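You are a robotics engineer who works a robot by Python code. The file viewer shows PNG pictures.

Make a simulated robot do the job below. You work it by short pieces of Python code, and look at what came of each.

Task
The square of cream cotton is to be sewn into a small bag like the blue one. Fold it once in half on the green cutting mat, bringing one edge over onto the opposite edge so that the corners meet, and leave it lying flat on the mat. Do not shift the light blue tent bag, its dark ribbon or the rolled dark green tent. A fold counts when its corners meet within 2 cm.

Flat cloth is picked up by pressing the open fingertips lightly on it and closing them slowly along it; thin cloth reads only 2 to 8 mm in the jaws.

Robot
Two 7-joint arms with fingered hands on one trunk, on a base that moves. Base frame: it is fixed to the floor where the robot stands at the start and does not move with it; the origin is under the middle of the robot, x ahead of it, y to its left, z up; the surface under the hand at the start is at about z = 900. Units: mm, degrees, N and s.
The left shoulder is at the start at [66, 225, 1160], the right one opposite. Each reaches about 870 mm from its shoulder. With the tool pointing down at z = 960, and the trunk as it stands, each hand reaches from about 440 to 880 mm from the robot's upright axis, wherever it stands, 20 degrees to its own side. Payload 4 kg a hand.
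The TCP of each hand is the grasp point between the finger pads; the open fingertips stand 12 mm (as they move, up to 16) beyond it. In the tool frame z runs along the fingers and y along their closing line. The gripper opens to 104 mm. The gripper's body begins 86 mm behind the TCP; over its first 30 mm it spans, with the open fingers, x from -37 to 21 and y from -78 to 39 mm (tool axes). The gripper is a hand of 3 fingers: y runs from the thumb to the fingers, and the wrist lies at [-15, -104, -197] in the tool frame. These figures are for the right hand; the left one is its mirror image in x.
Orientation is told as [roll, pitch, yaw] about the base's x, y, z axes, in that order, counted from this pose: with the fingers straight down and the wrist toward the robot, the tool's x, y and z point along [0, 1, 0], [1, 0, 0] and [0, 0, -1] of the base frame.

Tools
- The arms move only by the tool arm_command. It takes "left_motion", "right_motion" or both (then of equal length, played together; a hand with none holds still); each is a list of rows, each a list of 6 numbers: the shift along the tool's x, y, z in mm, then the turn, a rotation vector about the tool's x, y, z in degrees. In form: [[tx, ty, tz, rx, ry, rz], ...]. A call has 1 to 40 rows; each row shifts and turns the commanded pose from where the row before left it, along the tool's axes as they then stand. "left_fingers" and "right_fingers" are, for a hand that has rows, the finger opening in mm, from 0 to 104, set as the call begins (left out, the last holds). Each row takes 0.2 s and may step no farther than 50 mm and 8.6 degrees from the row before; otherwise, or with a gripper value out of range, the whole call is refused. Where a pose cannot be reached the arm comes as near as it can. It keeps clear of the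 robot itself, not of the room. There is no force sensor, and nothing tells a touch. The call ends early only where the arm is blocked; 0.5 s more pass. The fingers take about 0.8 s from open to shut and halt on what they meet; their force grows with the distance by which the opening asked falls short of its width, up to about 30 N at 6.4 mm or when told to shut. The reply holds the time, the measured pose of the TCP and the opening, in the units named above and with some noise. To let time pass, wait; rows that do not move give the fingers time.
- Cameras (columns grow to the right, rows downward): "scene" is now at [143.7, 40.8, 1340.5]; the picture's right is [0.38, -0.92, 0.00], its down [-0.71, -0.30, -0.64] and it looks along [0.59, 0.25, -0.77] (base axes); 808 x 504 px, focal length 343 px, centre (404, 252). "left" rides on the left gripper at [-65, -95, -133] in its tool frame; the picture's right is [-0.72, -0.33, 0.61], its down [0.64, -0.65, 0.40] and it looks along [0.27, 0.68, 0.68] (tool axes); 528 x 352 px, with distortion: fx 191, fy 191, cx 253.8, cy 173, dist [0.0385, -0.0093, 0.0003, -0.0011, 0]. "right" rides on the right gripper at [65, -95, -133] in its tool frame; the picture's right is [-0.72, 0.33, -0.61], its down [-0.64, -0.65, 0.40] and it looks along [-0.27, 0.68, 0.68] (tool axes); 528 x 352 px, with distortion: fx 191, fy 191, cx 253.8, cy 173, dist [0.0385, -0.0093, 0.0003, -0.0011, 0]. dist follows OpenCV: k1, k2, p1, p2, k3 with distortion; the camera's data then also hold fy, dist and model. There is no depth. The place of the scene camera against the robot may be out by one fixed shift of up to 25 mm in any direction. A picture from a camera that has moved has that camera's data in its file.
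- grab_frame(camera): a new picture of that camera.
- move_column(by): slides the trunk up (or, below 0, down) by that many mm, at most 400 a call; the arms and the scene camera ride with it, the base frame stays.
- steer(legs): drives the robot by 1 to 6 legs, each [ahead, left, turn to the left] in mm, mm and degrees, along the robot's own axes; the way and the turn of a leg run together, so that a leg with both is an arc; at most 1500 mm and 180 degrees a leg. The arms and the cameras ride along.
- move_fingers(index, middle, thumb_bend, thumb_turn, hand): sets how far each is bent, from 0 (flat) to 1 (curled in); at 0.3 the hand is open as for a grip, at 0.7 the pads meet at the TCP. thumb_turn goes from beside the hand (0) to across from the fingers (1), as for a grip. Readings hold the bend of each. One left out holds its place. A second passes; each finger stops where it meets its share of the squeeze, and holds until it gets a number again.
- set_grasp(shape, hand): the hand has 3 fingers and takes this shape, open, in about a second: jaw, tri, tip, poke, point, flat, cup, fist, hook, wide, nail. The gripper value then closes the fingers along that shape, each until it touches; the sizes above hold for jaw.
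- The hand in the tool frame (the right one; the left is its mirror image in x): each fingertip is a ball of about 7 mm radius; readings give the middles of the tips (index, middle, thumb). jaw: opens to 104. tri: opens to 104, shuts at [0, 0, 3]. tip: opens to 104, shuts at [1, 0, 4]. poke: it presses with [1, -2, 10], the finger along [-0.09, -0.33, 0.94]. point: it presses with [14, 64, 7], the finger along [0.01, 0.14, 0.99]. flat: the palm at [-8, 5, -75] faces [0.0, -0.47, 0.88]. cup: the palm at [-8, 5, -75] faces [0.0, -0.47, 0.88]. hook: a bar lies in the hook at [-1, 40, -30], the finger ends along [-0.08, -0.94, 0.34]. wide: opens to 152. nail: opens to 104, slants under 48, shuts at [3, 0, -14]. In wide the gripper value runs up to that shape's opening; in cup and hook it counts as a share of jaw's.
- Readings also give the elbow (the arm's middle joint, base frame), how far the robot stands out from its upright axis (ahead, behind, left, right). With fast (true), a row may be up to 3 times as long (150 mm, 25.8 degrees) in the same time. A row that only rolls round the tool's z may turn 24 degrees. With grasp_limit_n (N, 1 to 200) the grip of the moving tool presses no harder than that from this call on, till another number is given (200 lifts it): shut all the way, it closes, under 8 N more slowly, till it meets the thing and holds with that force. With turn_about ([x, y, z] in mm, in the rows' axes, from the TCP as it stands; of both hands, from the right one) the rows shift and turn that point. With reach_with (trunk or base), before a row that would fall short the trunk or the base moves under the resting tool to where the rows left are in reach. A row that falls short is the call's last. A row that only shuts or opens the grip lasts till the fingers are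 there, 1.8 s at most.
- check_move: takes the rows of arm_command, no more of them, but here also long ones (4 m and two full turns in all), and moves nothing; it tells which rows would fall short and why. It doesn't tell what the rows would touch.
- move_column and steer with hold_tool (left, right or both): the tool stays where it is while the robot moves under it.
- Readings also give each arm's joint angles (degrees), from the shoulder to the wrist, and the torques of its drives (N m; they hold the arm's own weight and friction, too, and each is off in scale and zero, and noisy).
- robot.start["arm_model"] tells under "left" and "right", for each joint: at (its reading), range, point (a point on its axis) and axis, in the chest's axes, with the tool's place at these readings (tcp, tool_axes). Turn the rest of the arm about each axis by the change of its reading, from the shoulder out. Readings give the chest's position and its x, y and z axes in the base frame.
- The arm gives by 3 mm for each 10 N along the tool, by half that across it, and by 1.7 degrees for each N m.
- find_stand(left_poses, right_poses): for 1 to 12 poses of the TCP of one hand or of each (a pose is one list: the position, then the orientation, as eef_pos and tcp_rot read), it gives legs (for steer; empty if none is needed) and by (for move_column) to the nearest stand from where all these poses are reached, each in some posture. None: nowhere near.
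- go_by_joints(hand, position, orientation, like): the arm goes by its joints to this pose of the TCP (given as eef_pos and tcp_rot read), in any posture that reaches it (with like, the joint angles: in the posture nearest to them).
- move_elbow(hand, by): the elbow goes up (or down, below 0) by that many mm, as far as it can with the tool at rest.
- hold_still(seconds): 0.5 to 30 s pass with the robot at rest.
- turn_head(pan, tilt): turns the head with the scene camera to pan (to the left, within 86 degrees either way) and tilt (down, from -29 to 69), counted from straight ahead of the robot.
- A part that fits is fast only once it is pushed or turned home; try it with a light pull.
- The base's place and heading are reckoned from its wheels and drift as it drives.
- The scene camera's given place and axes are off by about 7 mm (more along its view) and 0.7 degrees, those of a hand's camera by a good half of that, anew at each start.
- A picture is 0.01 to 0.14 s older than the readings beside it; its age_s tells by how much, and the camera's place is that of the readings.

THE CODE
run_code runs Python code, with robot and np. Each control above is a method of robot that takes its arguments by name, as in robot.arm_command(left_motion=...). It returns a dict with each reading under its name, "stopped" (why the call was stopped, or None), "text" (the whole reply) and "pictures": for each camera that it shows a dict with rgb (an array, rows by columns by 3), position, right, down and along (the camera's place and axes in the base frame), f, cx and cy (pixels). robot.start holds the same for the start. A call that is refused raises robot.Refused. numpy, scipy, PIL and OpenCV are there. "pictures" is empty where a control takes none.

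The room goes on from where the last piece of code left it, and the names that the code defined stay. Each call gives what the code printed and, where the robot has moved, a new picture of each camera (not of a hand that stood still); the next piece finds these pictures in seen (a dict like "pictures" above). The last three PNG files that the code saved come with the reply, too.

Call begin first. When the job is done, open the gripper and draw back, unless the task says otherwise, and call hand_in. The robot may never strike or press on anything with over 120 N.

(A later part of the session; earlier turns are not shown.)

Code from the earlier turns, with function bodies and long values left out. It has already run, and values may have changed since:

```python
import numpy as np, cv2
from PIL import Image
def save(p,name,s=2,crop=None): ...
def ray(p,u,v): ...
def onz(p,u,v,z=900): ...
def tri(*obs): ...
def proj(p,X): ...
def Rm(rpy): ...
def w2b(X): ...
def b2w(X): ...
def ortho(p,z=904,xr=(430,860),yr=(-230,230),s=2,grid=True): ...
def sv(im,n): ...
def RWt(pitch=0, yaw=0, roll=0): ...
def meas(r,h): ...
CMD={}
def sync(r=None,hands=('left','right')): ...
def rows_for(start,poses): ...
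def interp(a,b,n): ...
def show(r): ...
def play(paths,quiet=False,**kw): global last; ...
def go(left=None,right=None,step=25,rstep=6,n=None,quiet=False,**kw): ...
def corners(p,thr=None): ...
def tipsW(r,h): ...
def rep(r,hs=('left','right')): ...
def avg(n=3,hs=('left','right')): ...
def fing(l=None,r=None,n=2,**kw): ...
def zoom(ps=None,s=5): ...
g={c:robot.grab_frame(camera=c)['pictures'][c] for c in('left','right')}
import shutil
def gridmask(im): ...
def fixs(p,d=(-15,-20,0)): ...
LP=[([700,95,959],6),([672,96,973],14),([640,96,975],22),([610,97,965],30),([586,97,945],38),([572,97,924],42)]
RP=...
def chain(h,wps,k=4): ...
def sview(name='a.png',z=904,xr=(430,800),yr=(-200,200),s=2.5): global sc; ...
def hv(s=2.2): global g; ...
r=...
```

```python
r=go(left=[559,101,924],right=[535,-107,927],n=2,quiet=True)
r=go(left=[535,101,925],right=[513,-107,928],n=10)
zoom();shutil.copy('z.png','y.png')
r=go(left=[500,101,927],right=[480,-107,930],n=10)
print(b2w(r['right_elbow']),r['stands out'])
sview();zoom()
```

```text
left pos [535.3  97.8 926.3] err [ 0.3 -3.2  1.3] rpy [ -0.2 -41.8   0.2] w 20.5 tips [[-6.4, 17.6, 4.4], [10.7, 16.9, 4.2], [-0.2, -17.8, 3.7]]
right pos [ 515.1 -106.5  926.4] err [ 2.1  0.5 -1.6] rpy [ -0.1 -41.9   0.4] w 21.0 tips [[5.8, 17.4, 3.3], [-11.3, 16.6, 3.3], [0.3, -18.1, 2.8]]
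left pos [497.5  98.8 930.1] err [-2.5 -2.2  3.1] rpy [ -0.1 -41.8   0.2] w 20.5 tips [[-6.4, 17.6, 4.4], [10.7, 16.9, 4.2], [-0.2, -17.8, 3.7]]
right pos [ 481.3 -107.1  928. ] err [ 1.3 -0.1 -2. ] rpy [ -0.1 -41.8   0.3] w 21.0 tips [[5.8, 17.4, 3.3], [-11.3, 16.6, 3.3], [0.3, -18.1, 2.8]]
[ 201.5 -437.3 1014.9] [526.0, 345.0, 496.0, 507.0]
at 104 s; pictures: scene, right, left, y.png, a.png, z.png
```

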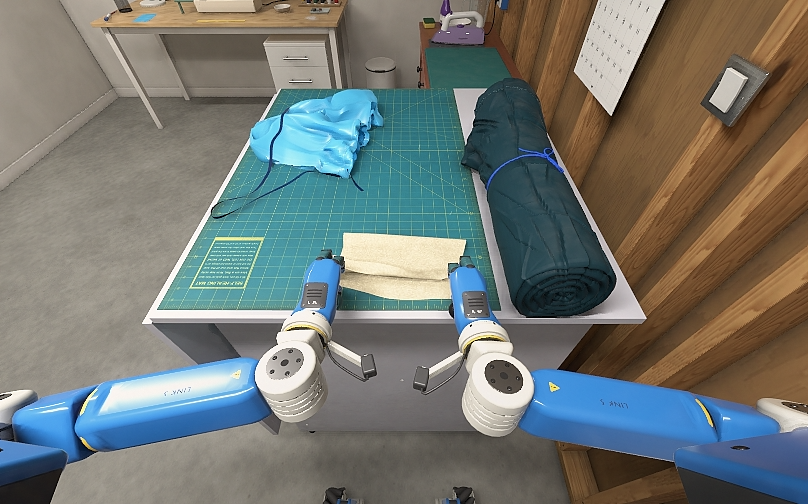

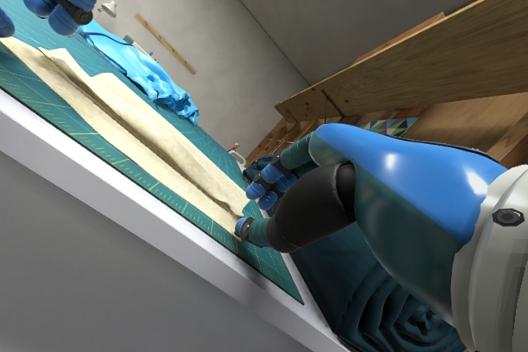

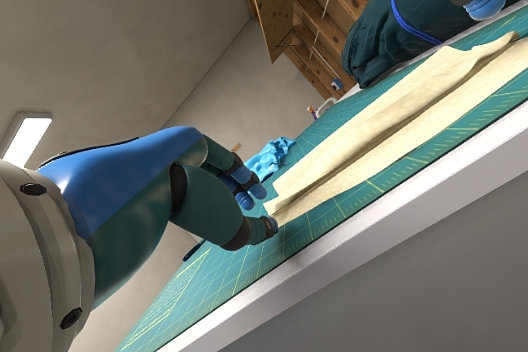

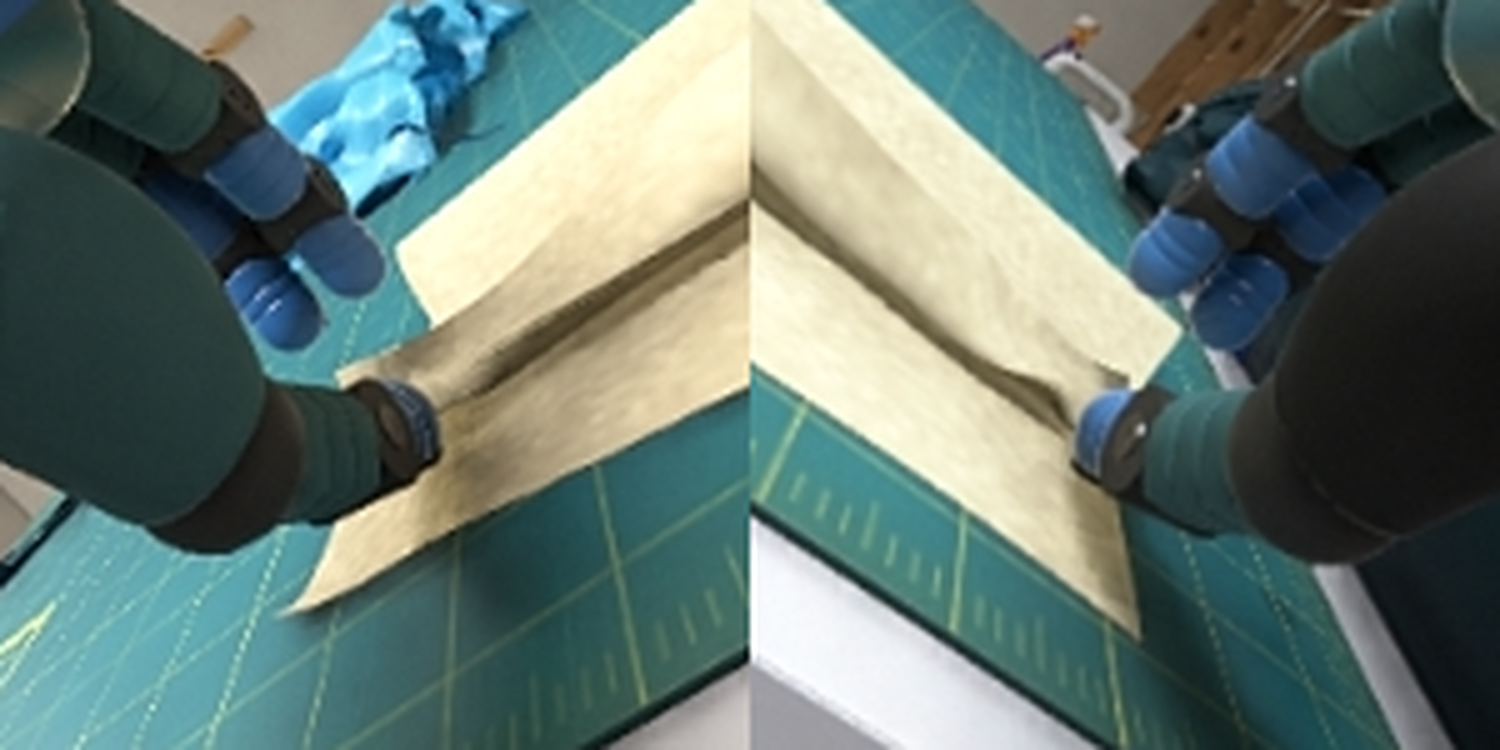

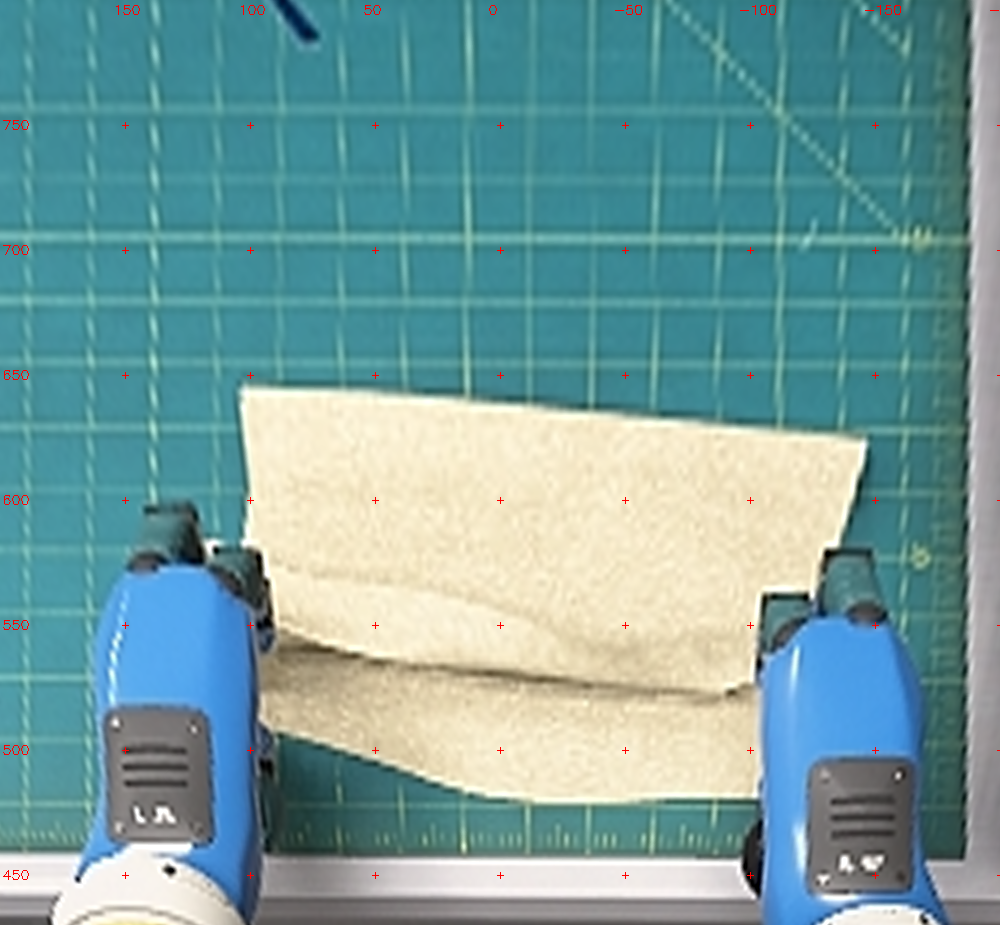

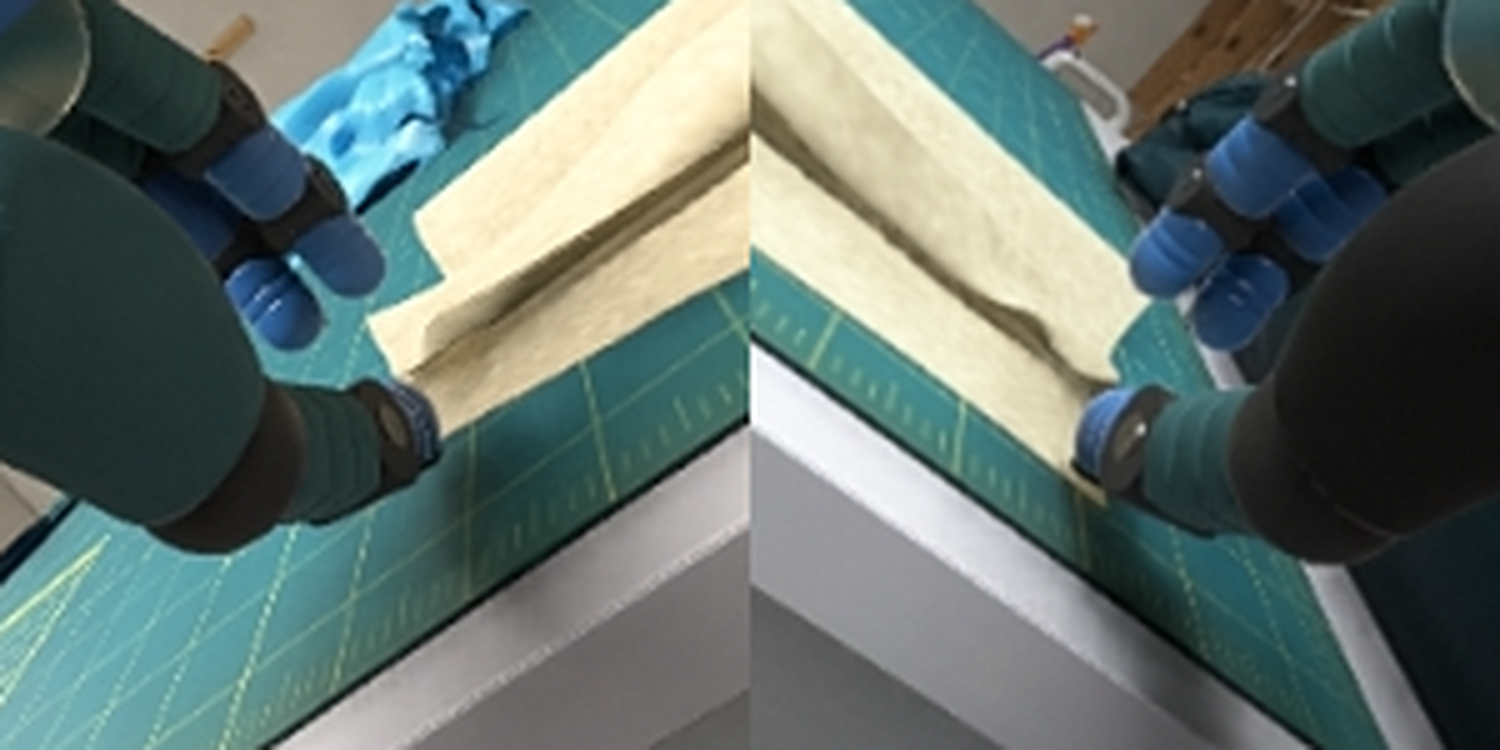

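```python
r=go(left=[500,105,965],right=[482,-107,968],step=10,quiet=True)
r=go(left=([560,140,1030],RWt(15)),right=([560,-110,1040],RWt(15)),step=15,rstep=4)
print(b2w(r['right_elbow']),r['stands out'])
def views(xr=(440,700),yr=(-170,170),s=3.5,z=906):
    global g
    g={c:robot.grab_frame(camera=c)['pictures'][c] for c in('left','right','scene')}
    sv(ortho(g['left'],z,xr=xr,yr=yr,s=s),'l.png');sv(ortho(g['right'],z,xr=xr,yr=yr,s=s),'r.png');sv(ortho(fixs(g['scene']),z,xr=xr,yr=yr,s=s),'s.png')
views()
```

```text
left pos [ 558.7  138.5 1032.3] err [-1.3 -1.5  2.3] rpy [ -0. -15.  -0.] w 20.5 tips [[-6.4, 17.6, 4.4], [10.7, 16.9, 4.2], [-0.2, -17.8, 3.7]]
right pos [ 562.2 -109.6 1040.3] err [2.2 0.4 0.3] rpy [  0.1 -14.8   0.2] w 21.0 tips [[5.8, 17.4, 3.3], [-11.3, 16.6, 3.3], [0.3, -18.1, 2.8]]
[ 309.6 -411.6 1090.9] [609.0, 345.0, 517.0, 486.0]
at 107 s; pictures: scene, right, left, l.png, r.png, s.png
```

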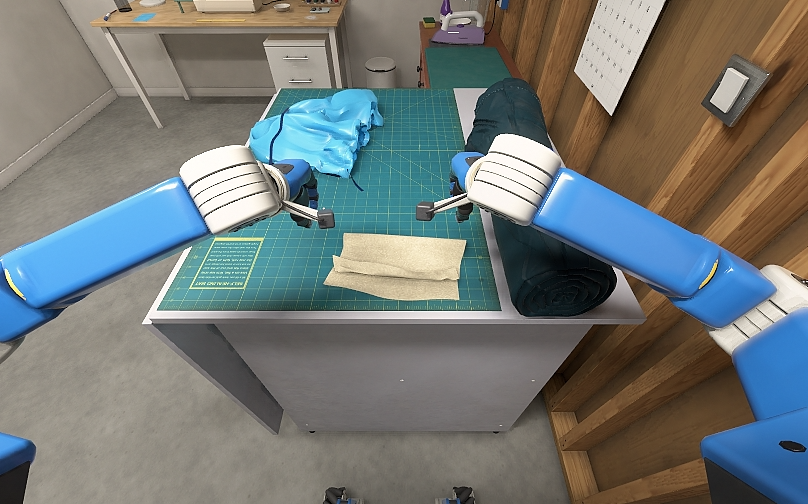

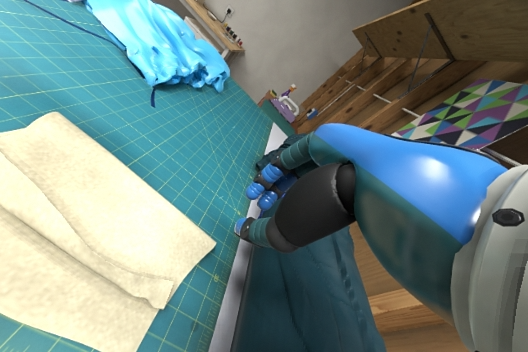

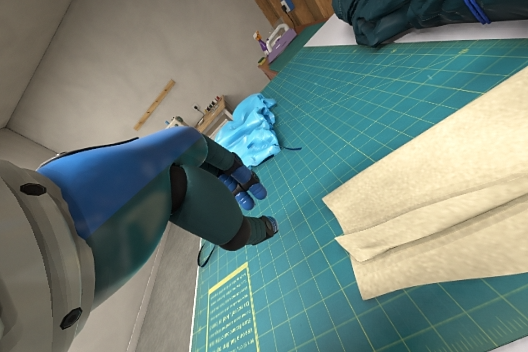

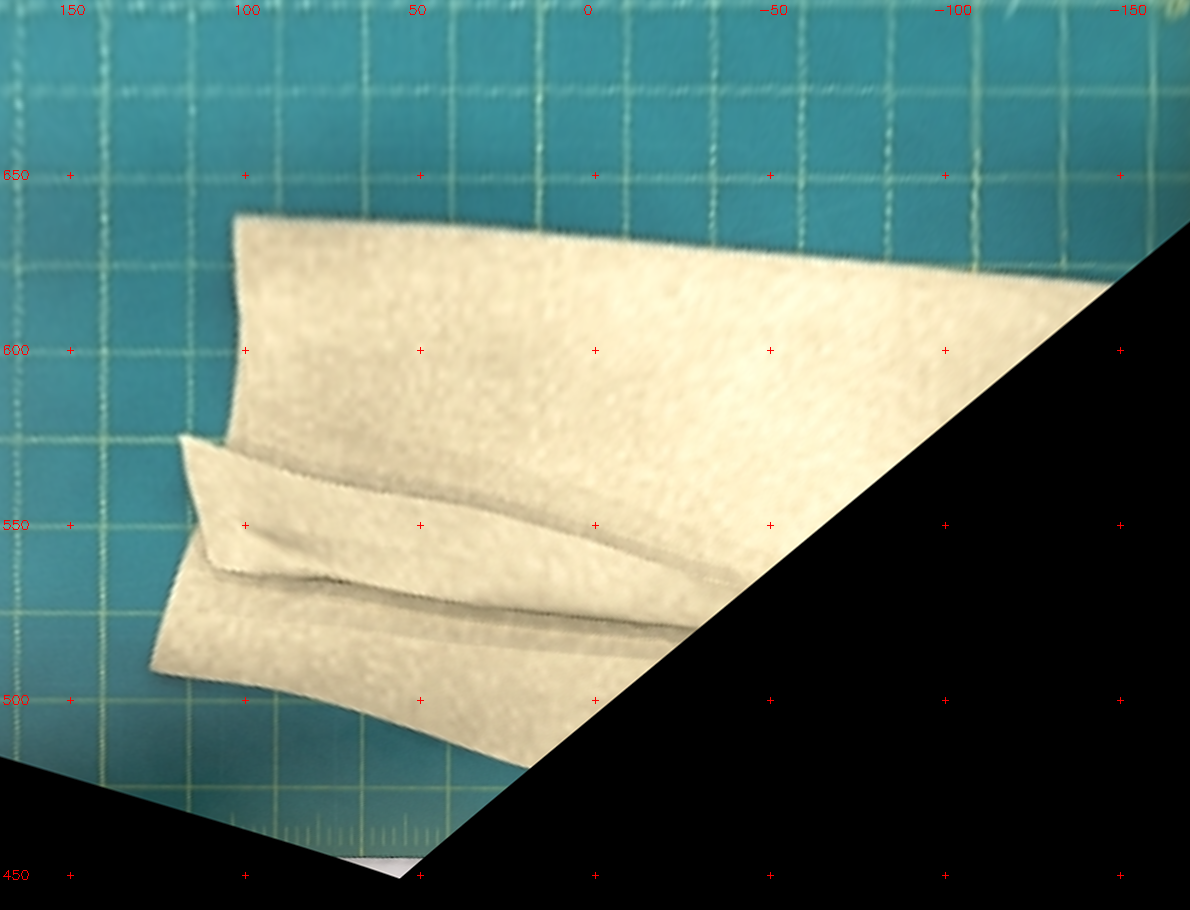

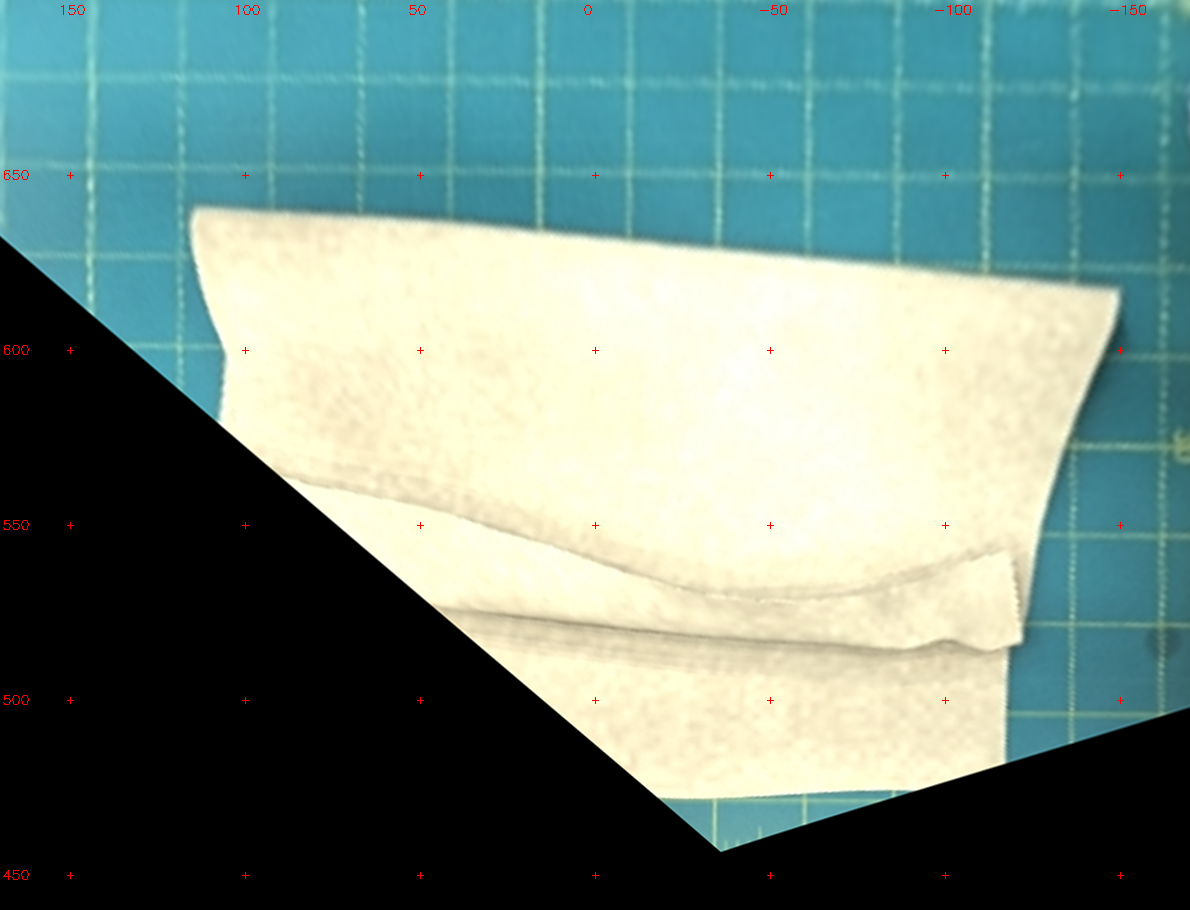

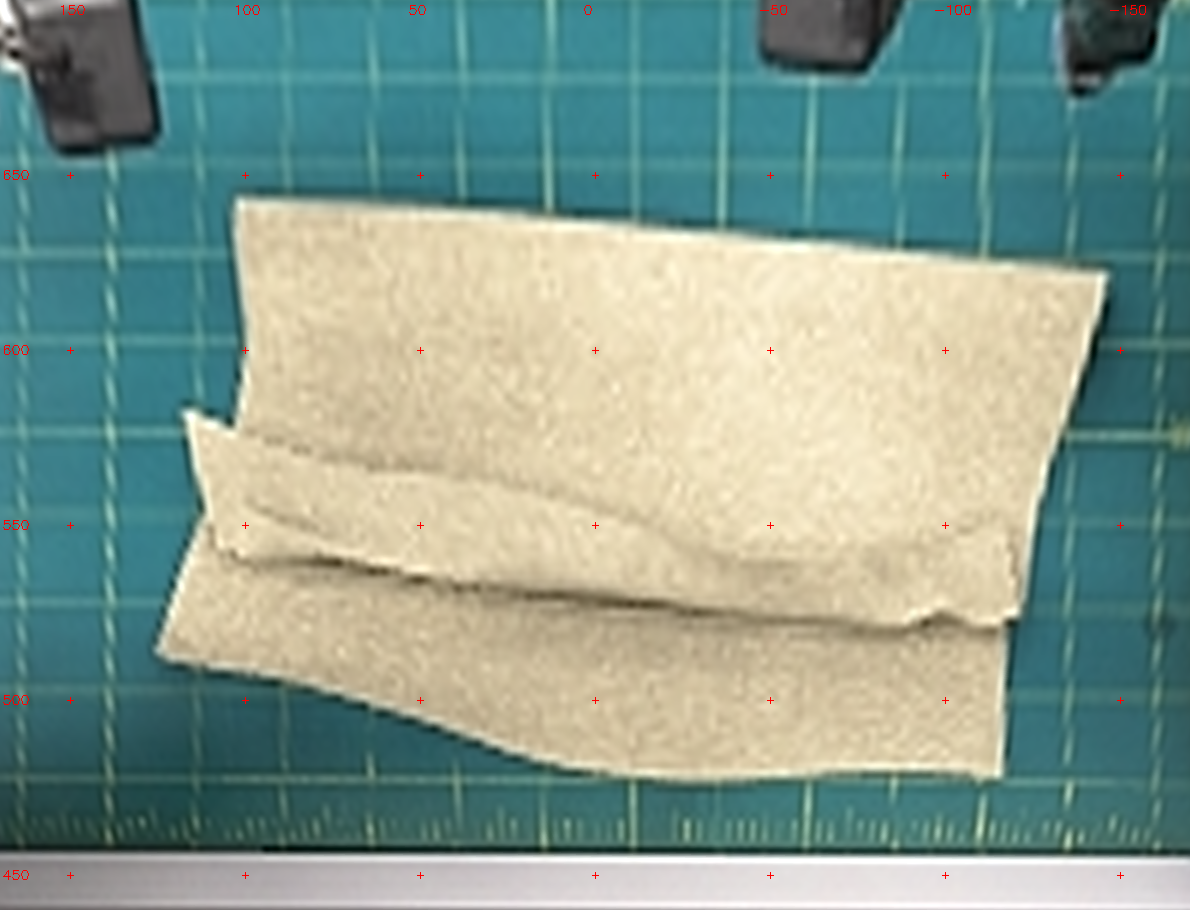

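```python
V=[]
r=go(left=([550,200,985],RWt(10)),right=([560,0,990],RWt(10)),step=20,quiet=True)
V.append({c:robot.grab_frame(camera=c)['pictures'][c] for c in('left','right')})
r=go(left=([550,60,990],RWt(10)),right=([540,-125,985],RWt(10)),step=20,quiet=True)
print(b2w(r['right_elbow']),r['stands out'])
V.append({c:robot.grab_frame(camera=c)['pictures'][c] for c in('left','right')})
im=np.vstack([np.hstack([v['left']['rgb'],v['right']['rgb']]) for v in V])
Image.fromarray(im).resize((int(im.shape[1]*1.5),int(im.shape[0]*1.5)),Image.LANCZOS).save('a.png')
o=[[ortho(v[c],906,xr=(460,660),yr=(-160,160),s=2.4) for c in('left','right')] for v in V]
sv(np.vstack([np.hstack(q) for q in o]),'b.png')
```

```text
[ 285.2 -425.5 1075.8] [599.0, 345.0, 445.0, 502.0]
at 112 s; pictures: scene, right, left, a.png, b.png
```

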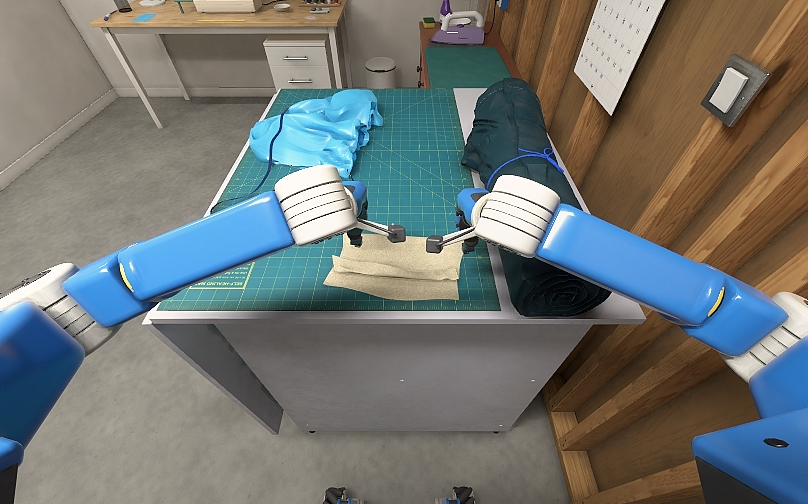

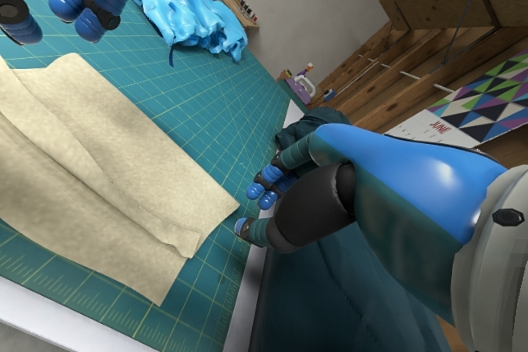

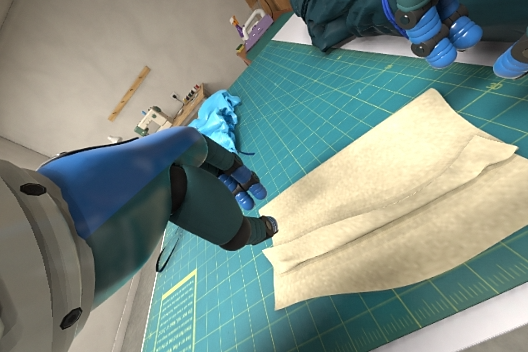

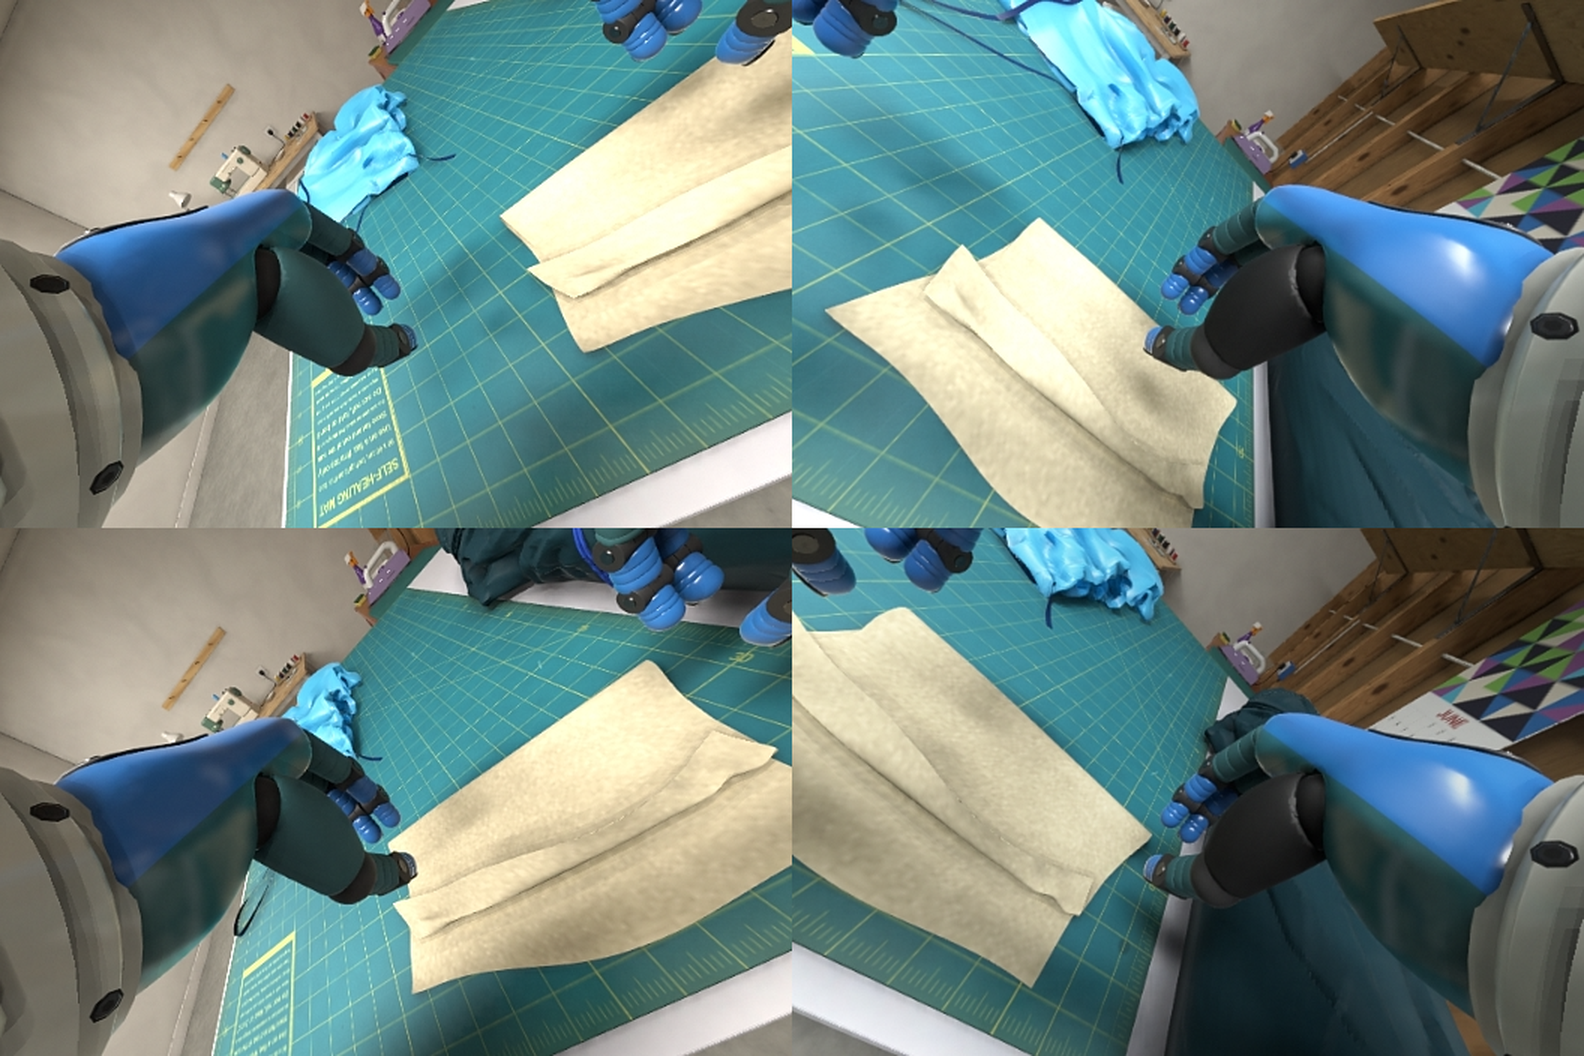

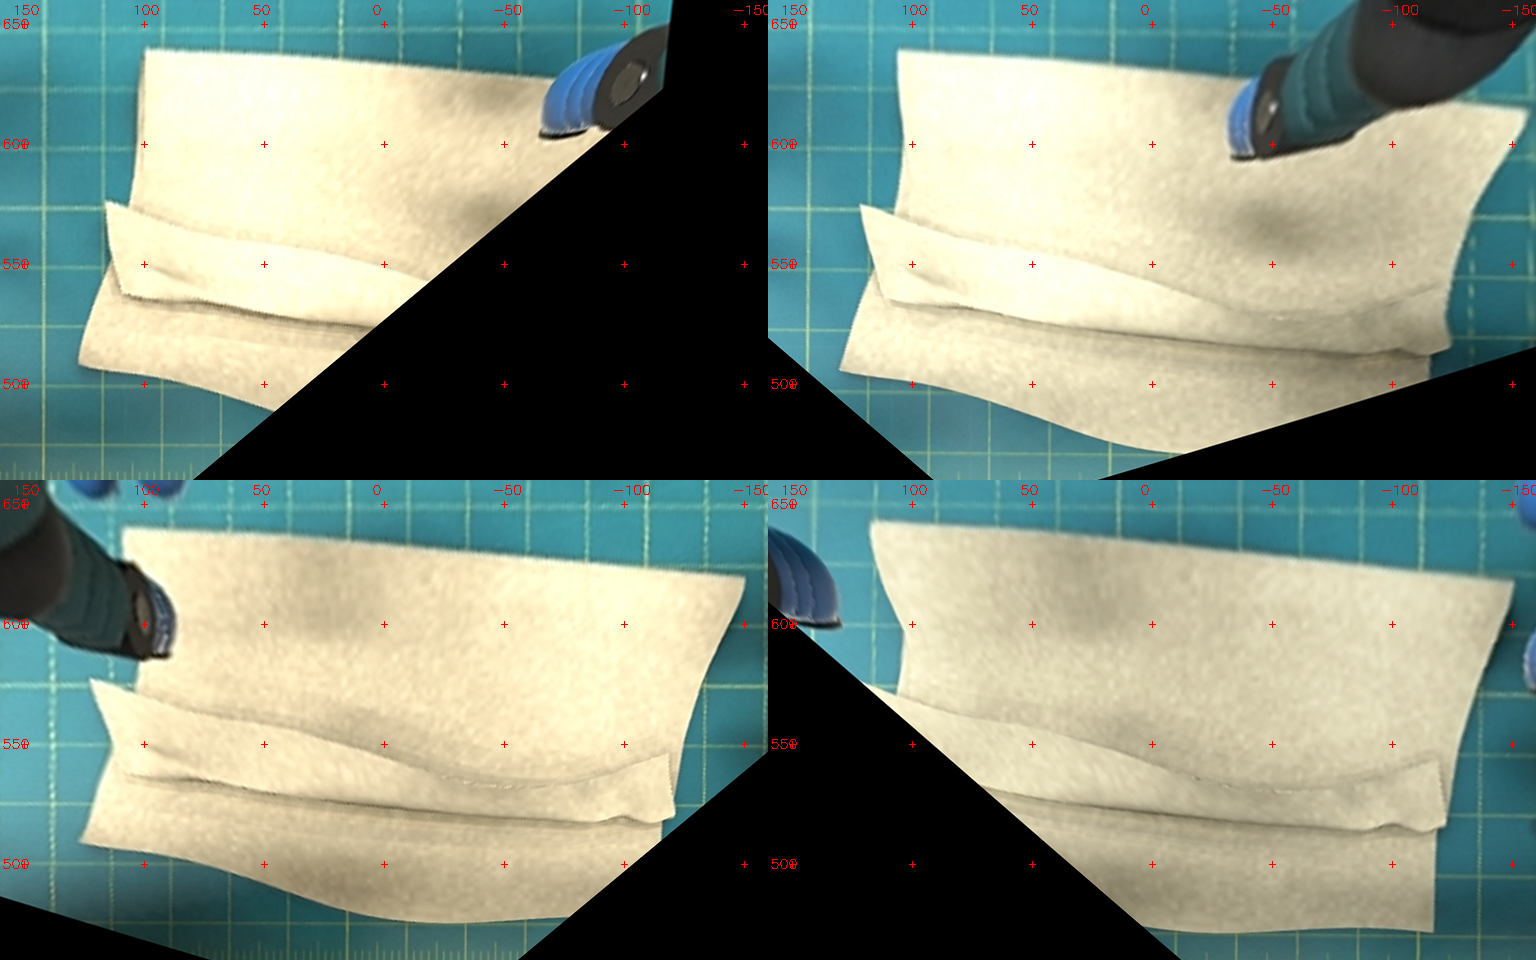

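```python
def enh(im):
    g_=cv2.cvtColor(im,cv2.COLOR_RGB2LAB);g_[...,0]=cv2.createCLAHE(5,(3,3)).apply(g_[...,0]);return cv2.cvtColor(g_,cv2.COLOR_LAB2RGB)
o=[enh(ortho(p,906,xr=(495,575),yr=(-150,-30),s=6)) for p in (V[0]['right'],V[1]['right'],V[1]['left'],g['right'])]
sv(np.vstack([np.hstack(o[:2]),np.hstack(o[2:])]),'a.png')
for p in (V[0]['right'],V[1]['right'],V[1]['left'],g['right'],V[0]['left']): print(b2w(p['position']))
```

```text
[ 444.7   66.3 1102.1]
[ 424.9  -59.7 1098.7]
[ 434.6   -6.  1108.2]
[ 435.5  -45.7 1145.1]
[ 432.3  132.1 1102. ]
at 112 s; pictures: a.png
```

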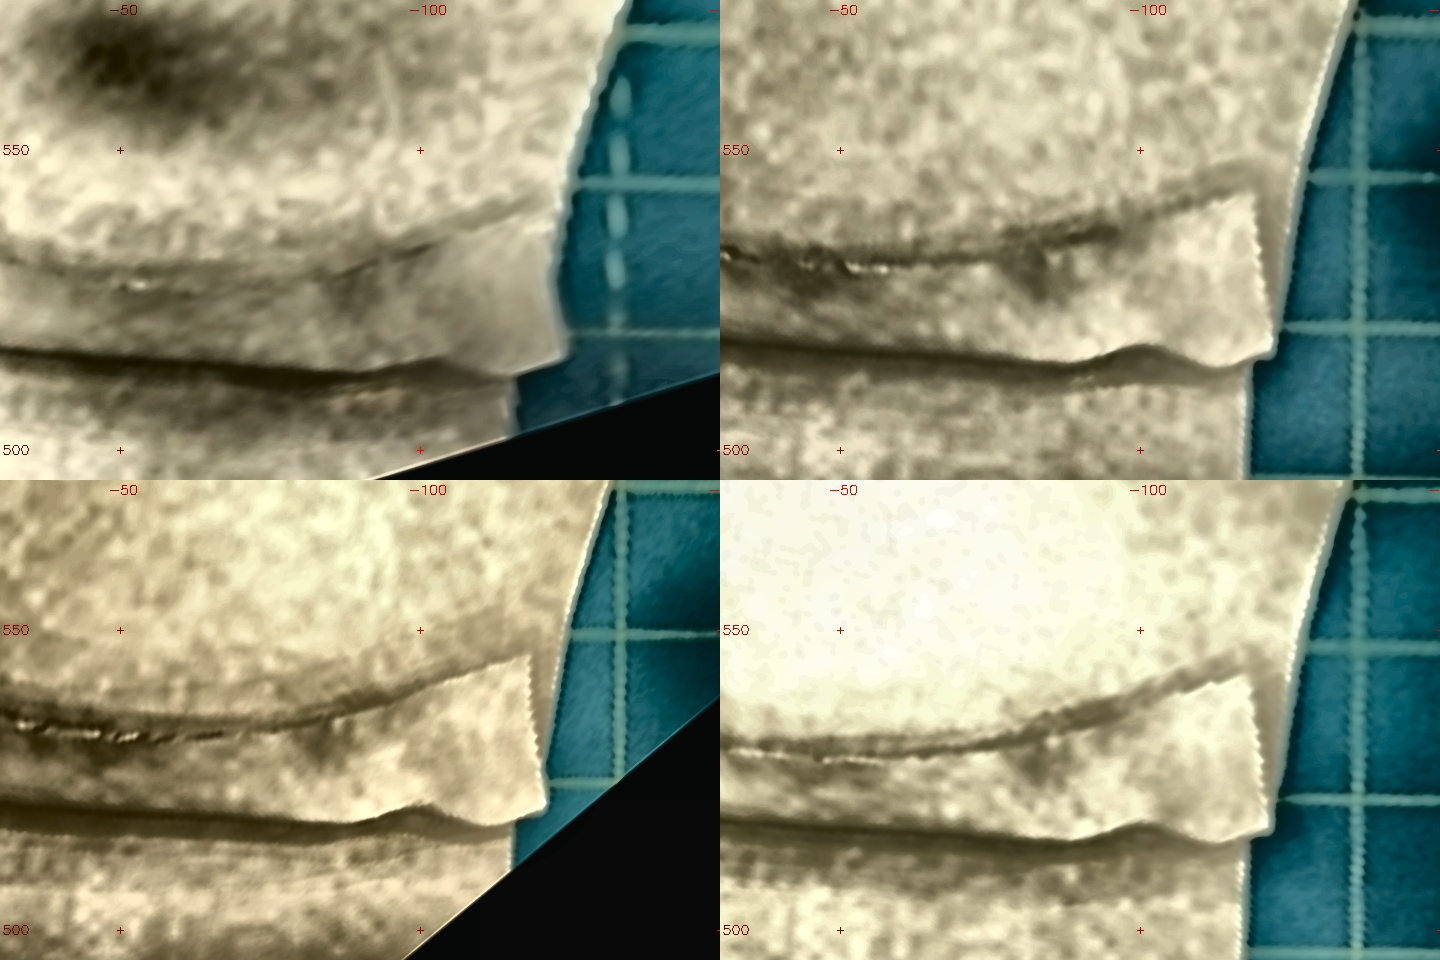

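```python
BIAS={'left':np.array([-1,-2.3,3.0]),'right':np.array([1.8,0.3,-0.5])}
def fpose(h,F,w,pitch,yaw=0):
    R=RWt(pitch,yaw);return (np.array(F,float)-R@np.array([0,w/2+7,4])-BIAS[h],R)
def tips(h='left',n=2):
    rs=[robot.hold_still(seconds=0.5) for _ in range(n)]
    t=np.mean([tipsW(r,h) for r in rs],0);print(h,'index',t[0],'middle',t[1],'thumb',t[2],'w',rs[-1][h+'_gripper_width'],'tq',rs[-1][h+'_joint torques'][:4],'err',np.mean([meas(r,h)[0] for r in rs],0)-CMD[h][0]);return t
Lp=[fpose('left',[585,103,960],44,-10),fpose('left',[585,103,914],44,-10),fpose('left',[541,103,932],10,-10)]
print(robot.check_move(left_motion=rows_for(CMD['left'],Lp))['text'])
r=go(left=Lp[0],right=([560,-110,975],RWt(25)),step=12,rstep=4,left_fingers=44)
print(r['left_joint angles'],b2w(r['right_elbow']),r['stands out'])
r=go(left=fpose('left',[585,103,922],44,-10),step=8,quiet=True);tips()
def zl(s=5):
    a=robot.grab_frame(camera='left')['pictures']['left'];b=robot.grab_frame(camera='right')['pictures']['right']
    im=np.hstack([a['rgb'][140:300,190:350],b['rgb'][0:160,0:160]]);Image.fromarray(im).resize((im.shape[1]*s,im.shape[0]*s),Image.LANCZOS).save('z.png')
zl()
```

```text
every row is in reach
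left fingertips at the last pose, as now bent (base frame): [[449.0, 344.0, 931.0], [447.0, 361.0, 931.0], [414.0, 345.0, 938.0]]
left pos [556.8 103.5 968.1] err [-1.4 -1.8  2.1] rpy [ 0.1 10.  -0.1] w 43.0 tips [[-5.7, 29.3, 4.3], [10.3, 29.1, 4.0], [0.8, -29.5, 3.4]]
right pos [ 560.6 -107.1  974.6] err [ 0.6  2.9 -0.4] rpy [  0.  -25.2  -0. ] w 21.0 tips [[5.8, 17.4, 3.3], [-11.3, 16.6, 3.3], [0.3, -18.1, 2.8]]
[49.0, 41.4, -42.3, 110.6, 43.2, -96.1, 59.1] [ 271.7 -420.4 1049.2] [624.0, 345.0, 459.0, 495.0]
left index [584.3  97.8 921. ] middle [584.1 113.8 921.3] thumb [526.5 104.3 932.1] w 43.0 tq [15.53, 5.54, 6.39, 2.01] err [-2.  -1.8  2.3]
at 117 s; pictures: scene, right, left, z.png
```

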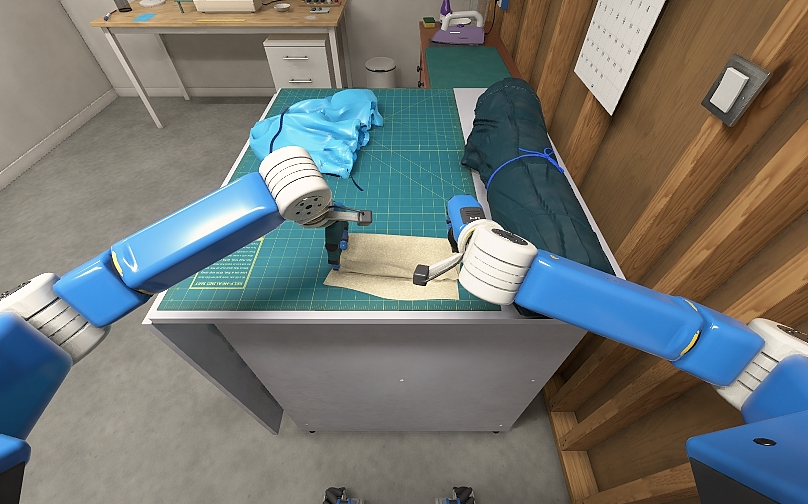

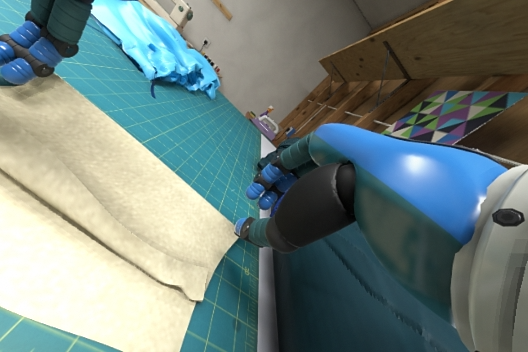

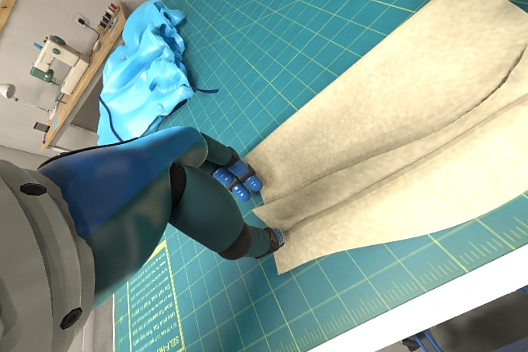

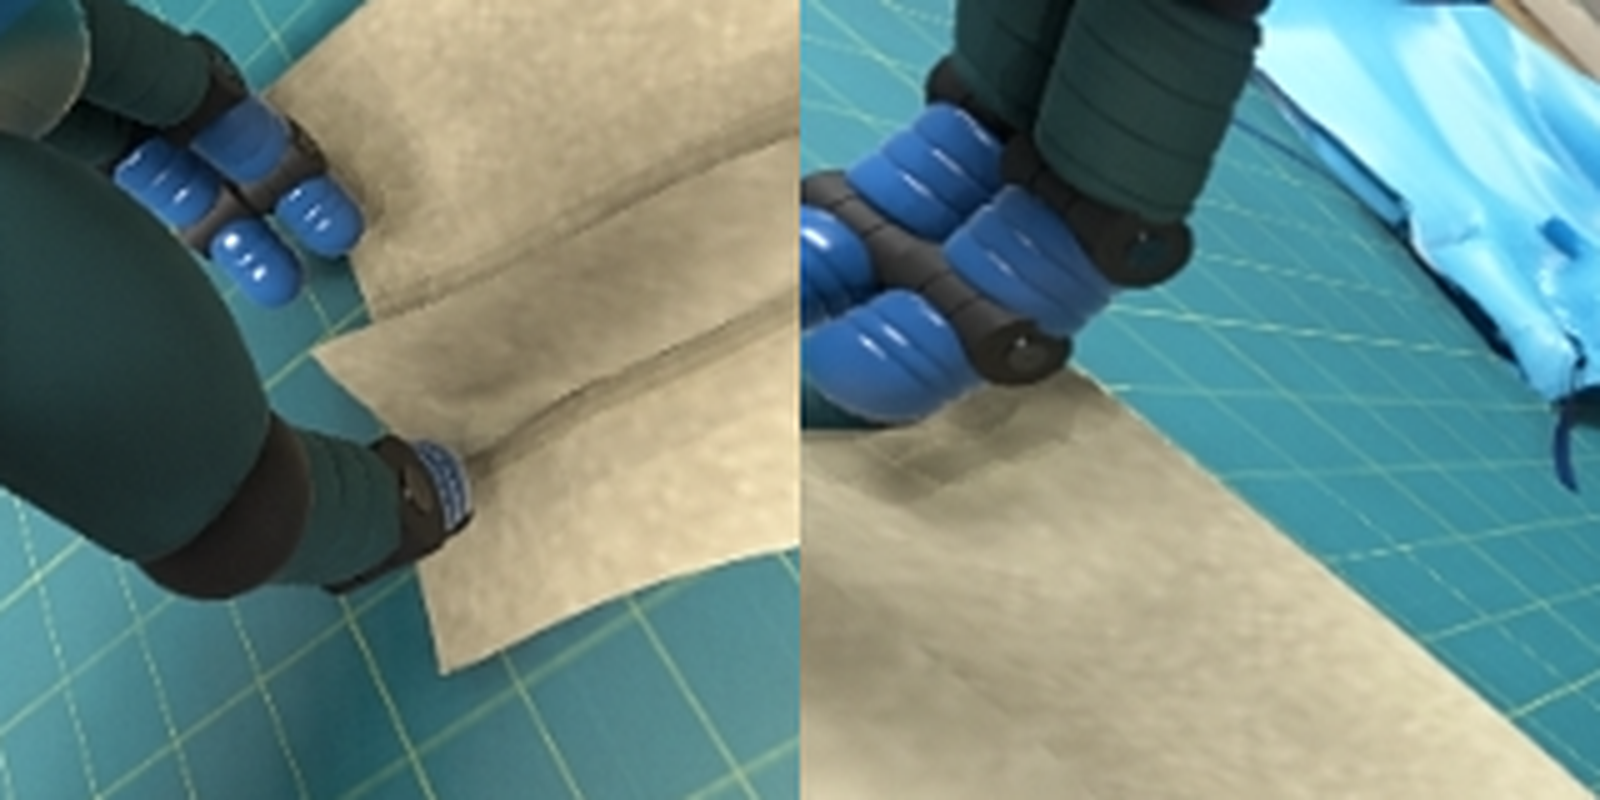

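```python
r=go(right=([515,-95,965],RWt(22)),step=12,quiet=True);print(b2w(r['right_elbow']),r['stands out'])
r=go(left=fpose('left',[583,103,914.5],44,-10),step=3,quiet=True);tips()
zl();shutil.copy('z.png','x.png')
r=go(left=fpose('left',[572,103,914],44,-10),step=2,quiet=True);tips()
zl();shutil.copy('z.png','y.png')
r=go(left=fpose('left',[563,103,914],44,-10),step=2,quiet=True);tips()
zl()
```

```text
[ 264.5 -415.2 1040.6] [623.0, 345.0, 460.0, 487.0]
left index [583.2  97.2 914.8] middle [583.1 113.2 915.1] thumb [525.4 103.8 925.9] w 43.0 tq [14.99, 5.66, 6.52, 2.14] err [-1.1 -2.3  3.6]
left index [572.9  98.5 912.5] middle [572.8 114.5 912.9] thumb [515.1 105.  923.6] w 43.0 tq [14.7, 5.46, 6.17, 2.12] err [-0.4 -1.1  1.9]
left index [560.6  98.4 913.3] middle [560.5 114.4 913.6] thumb [502.9 104.9 924.4] w 43.0 tq [14.56, 5.39, 6.53, 2.02] err [-3.6 -1.2  2.6]
at 125 s; pictures: scene, right, left, x.png, y.png, z.png
```

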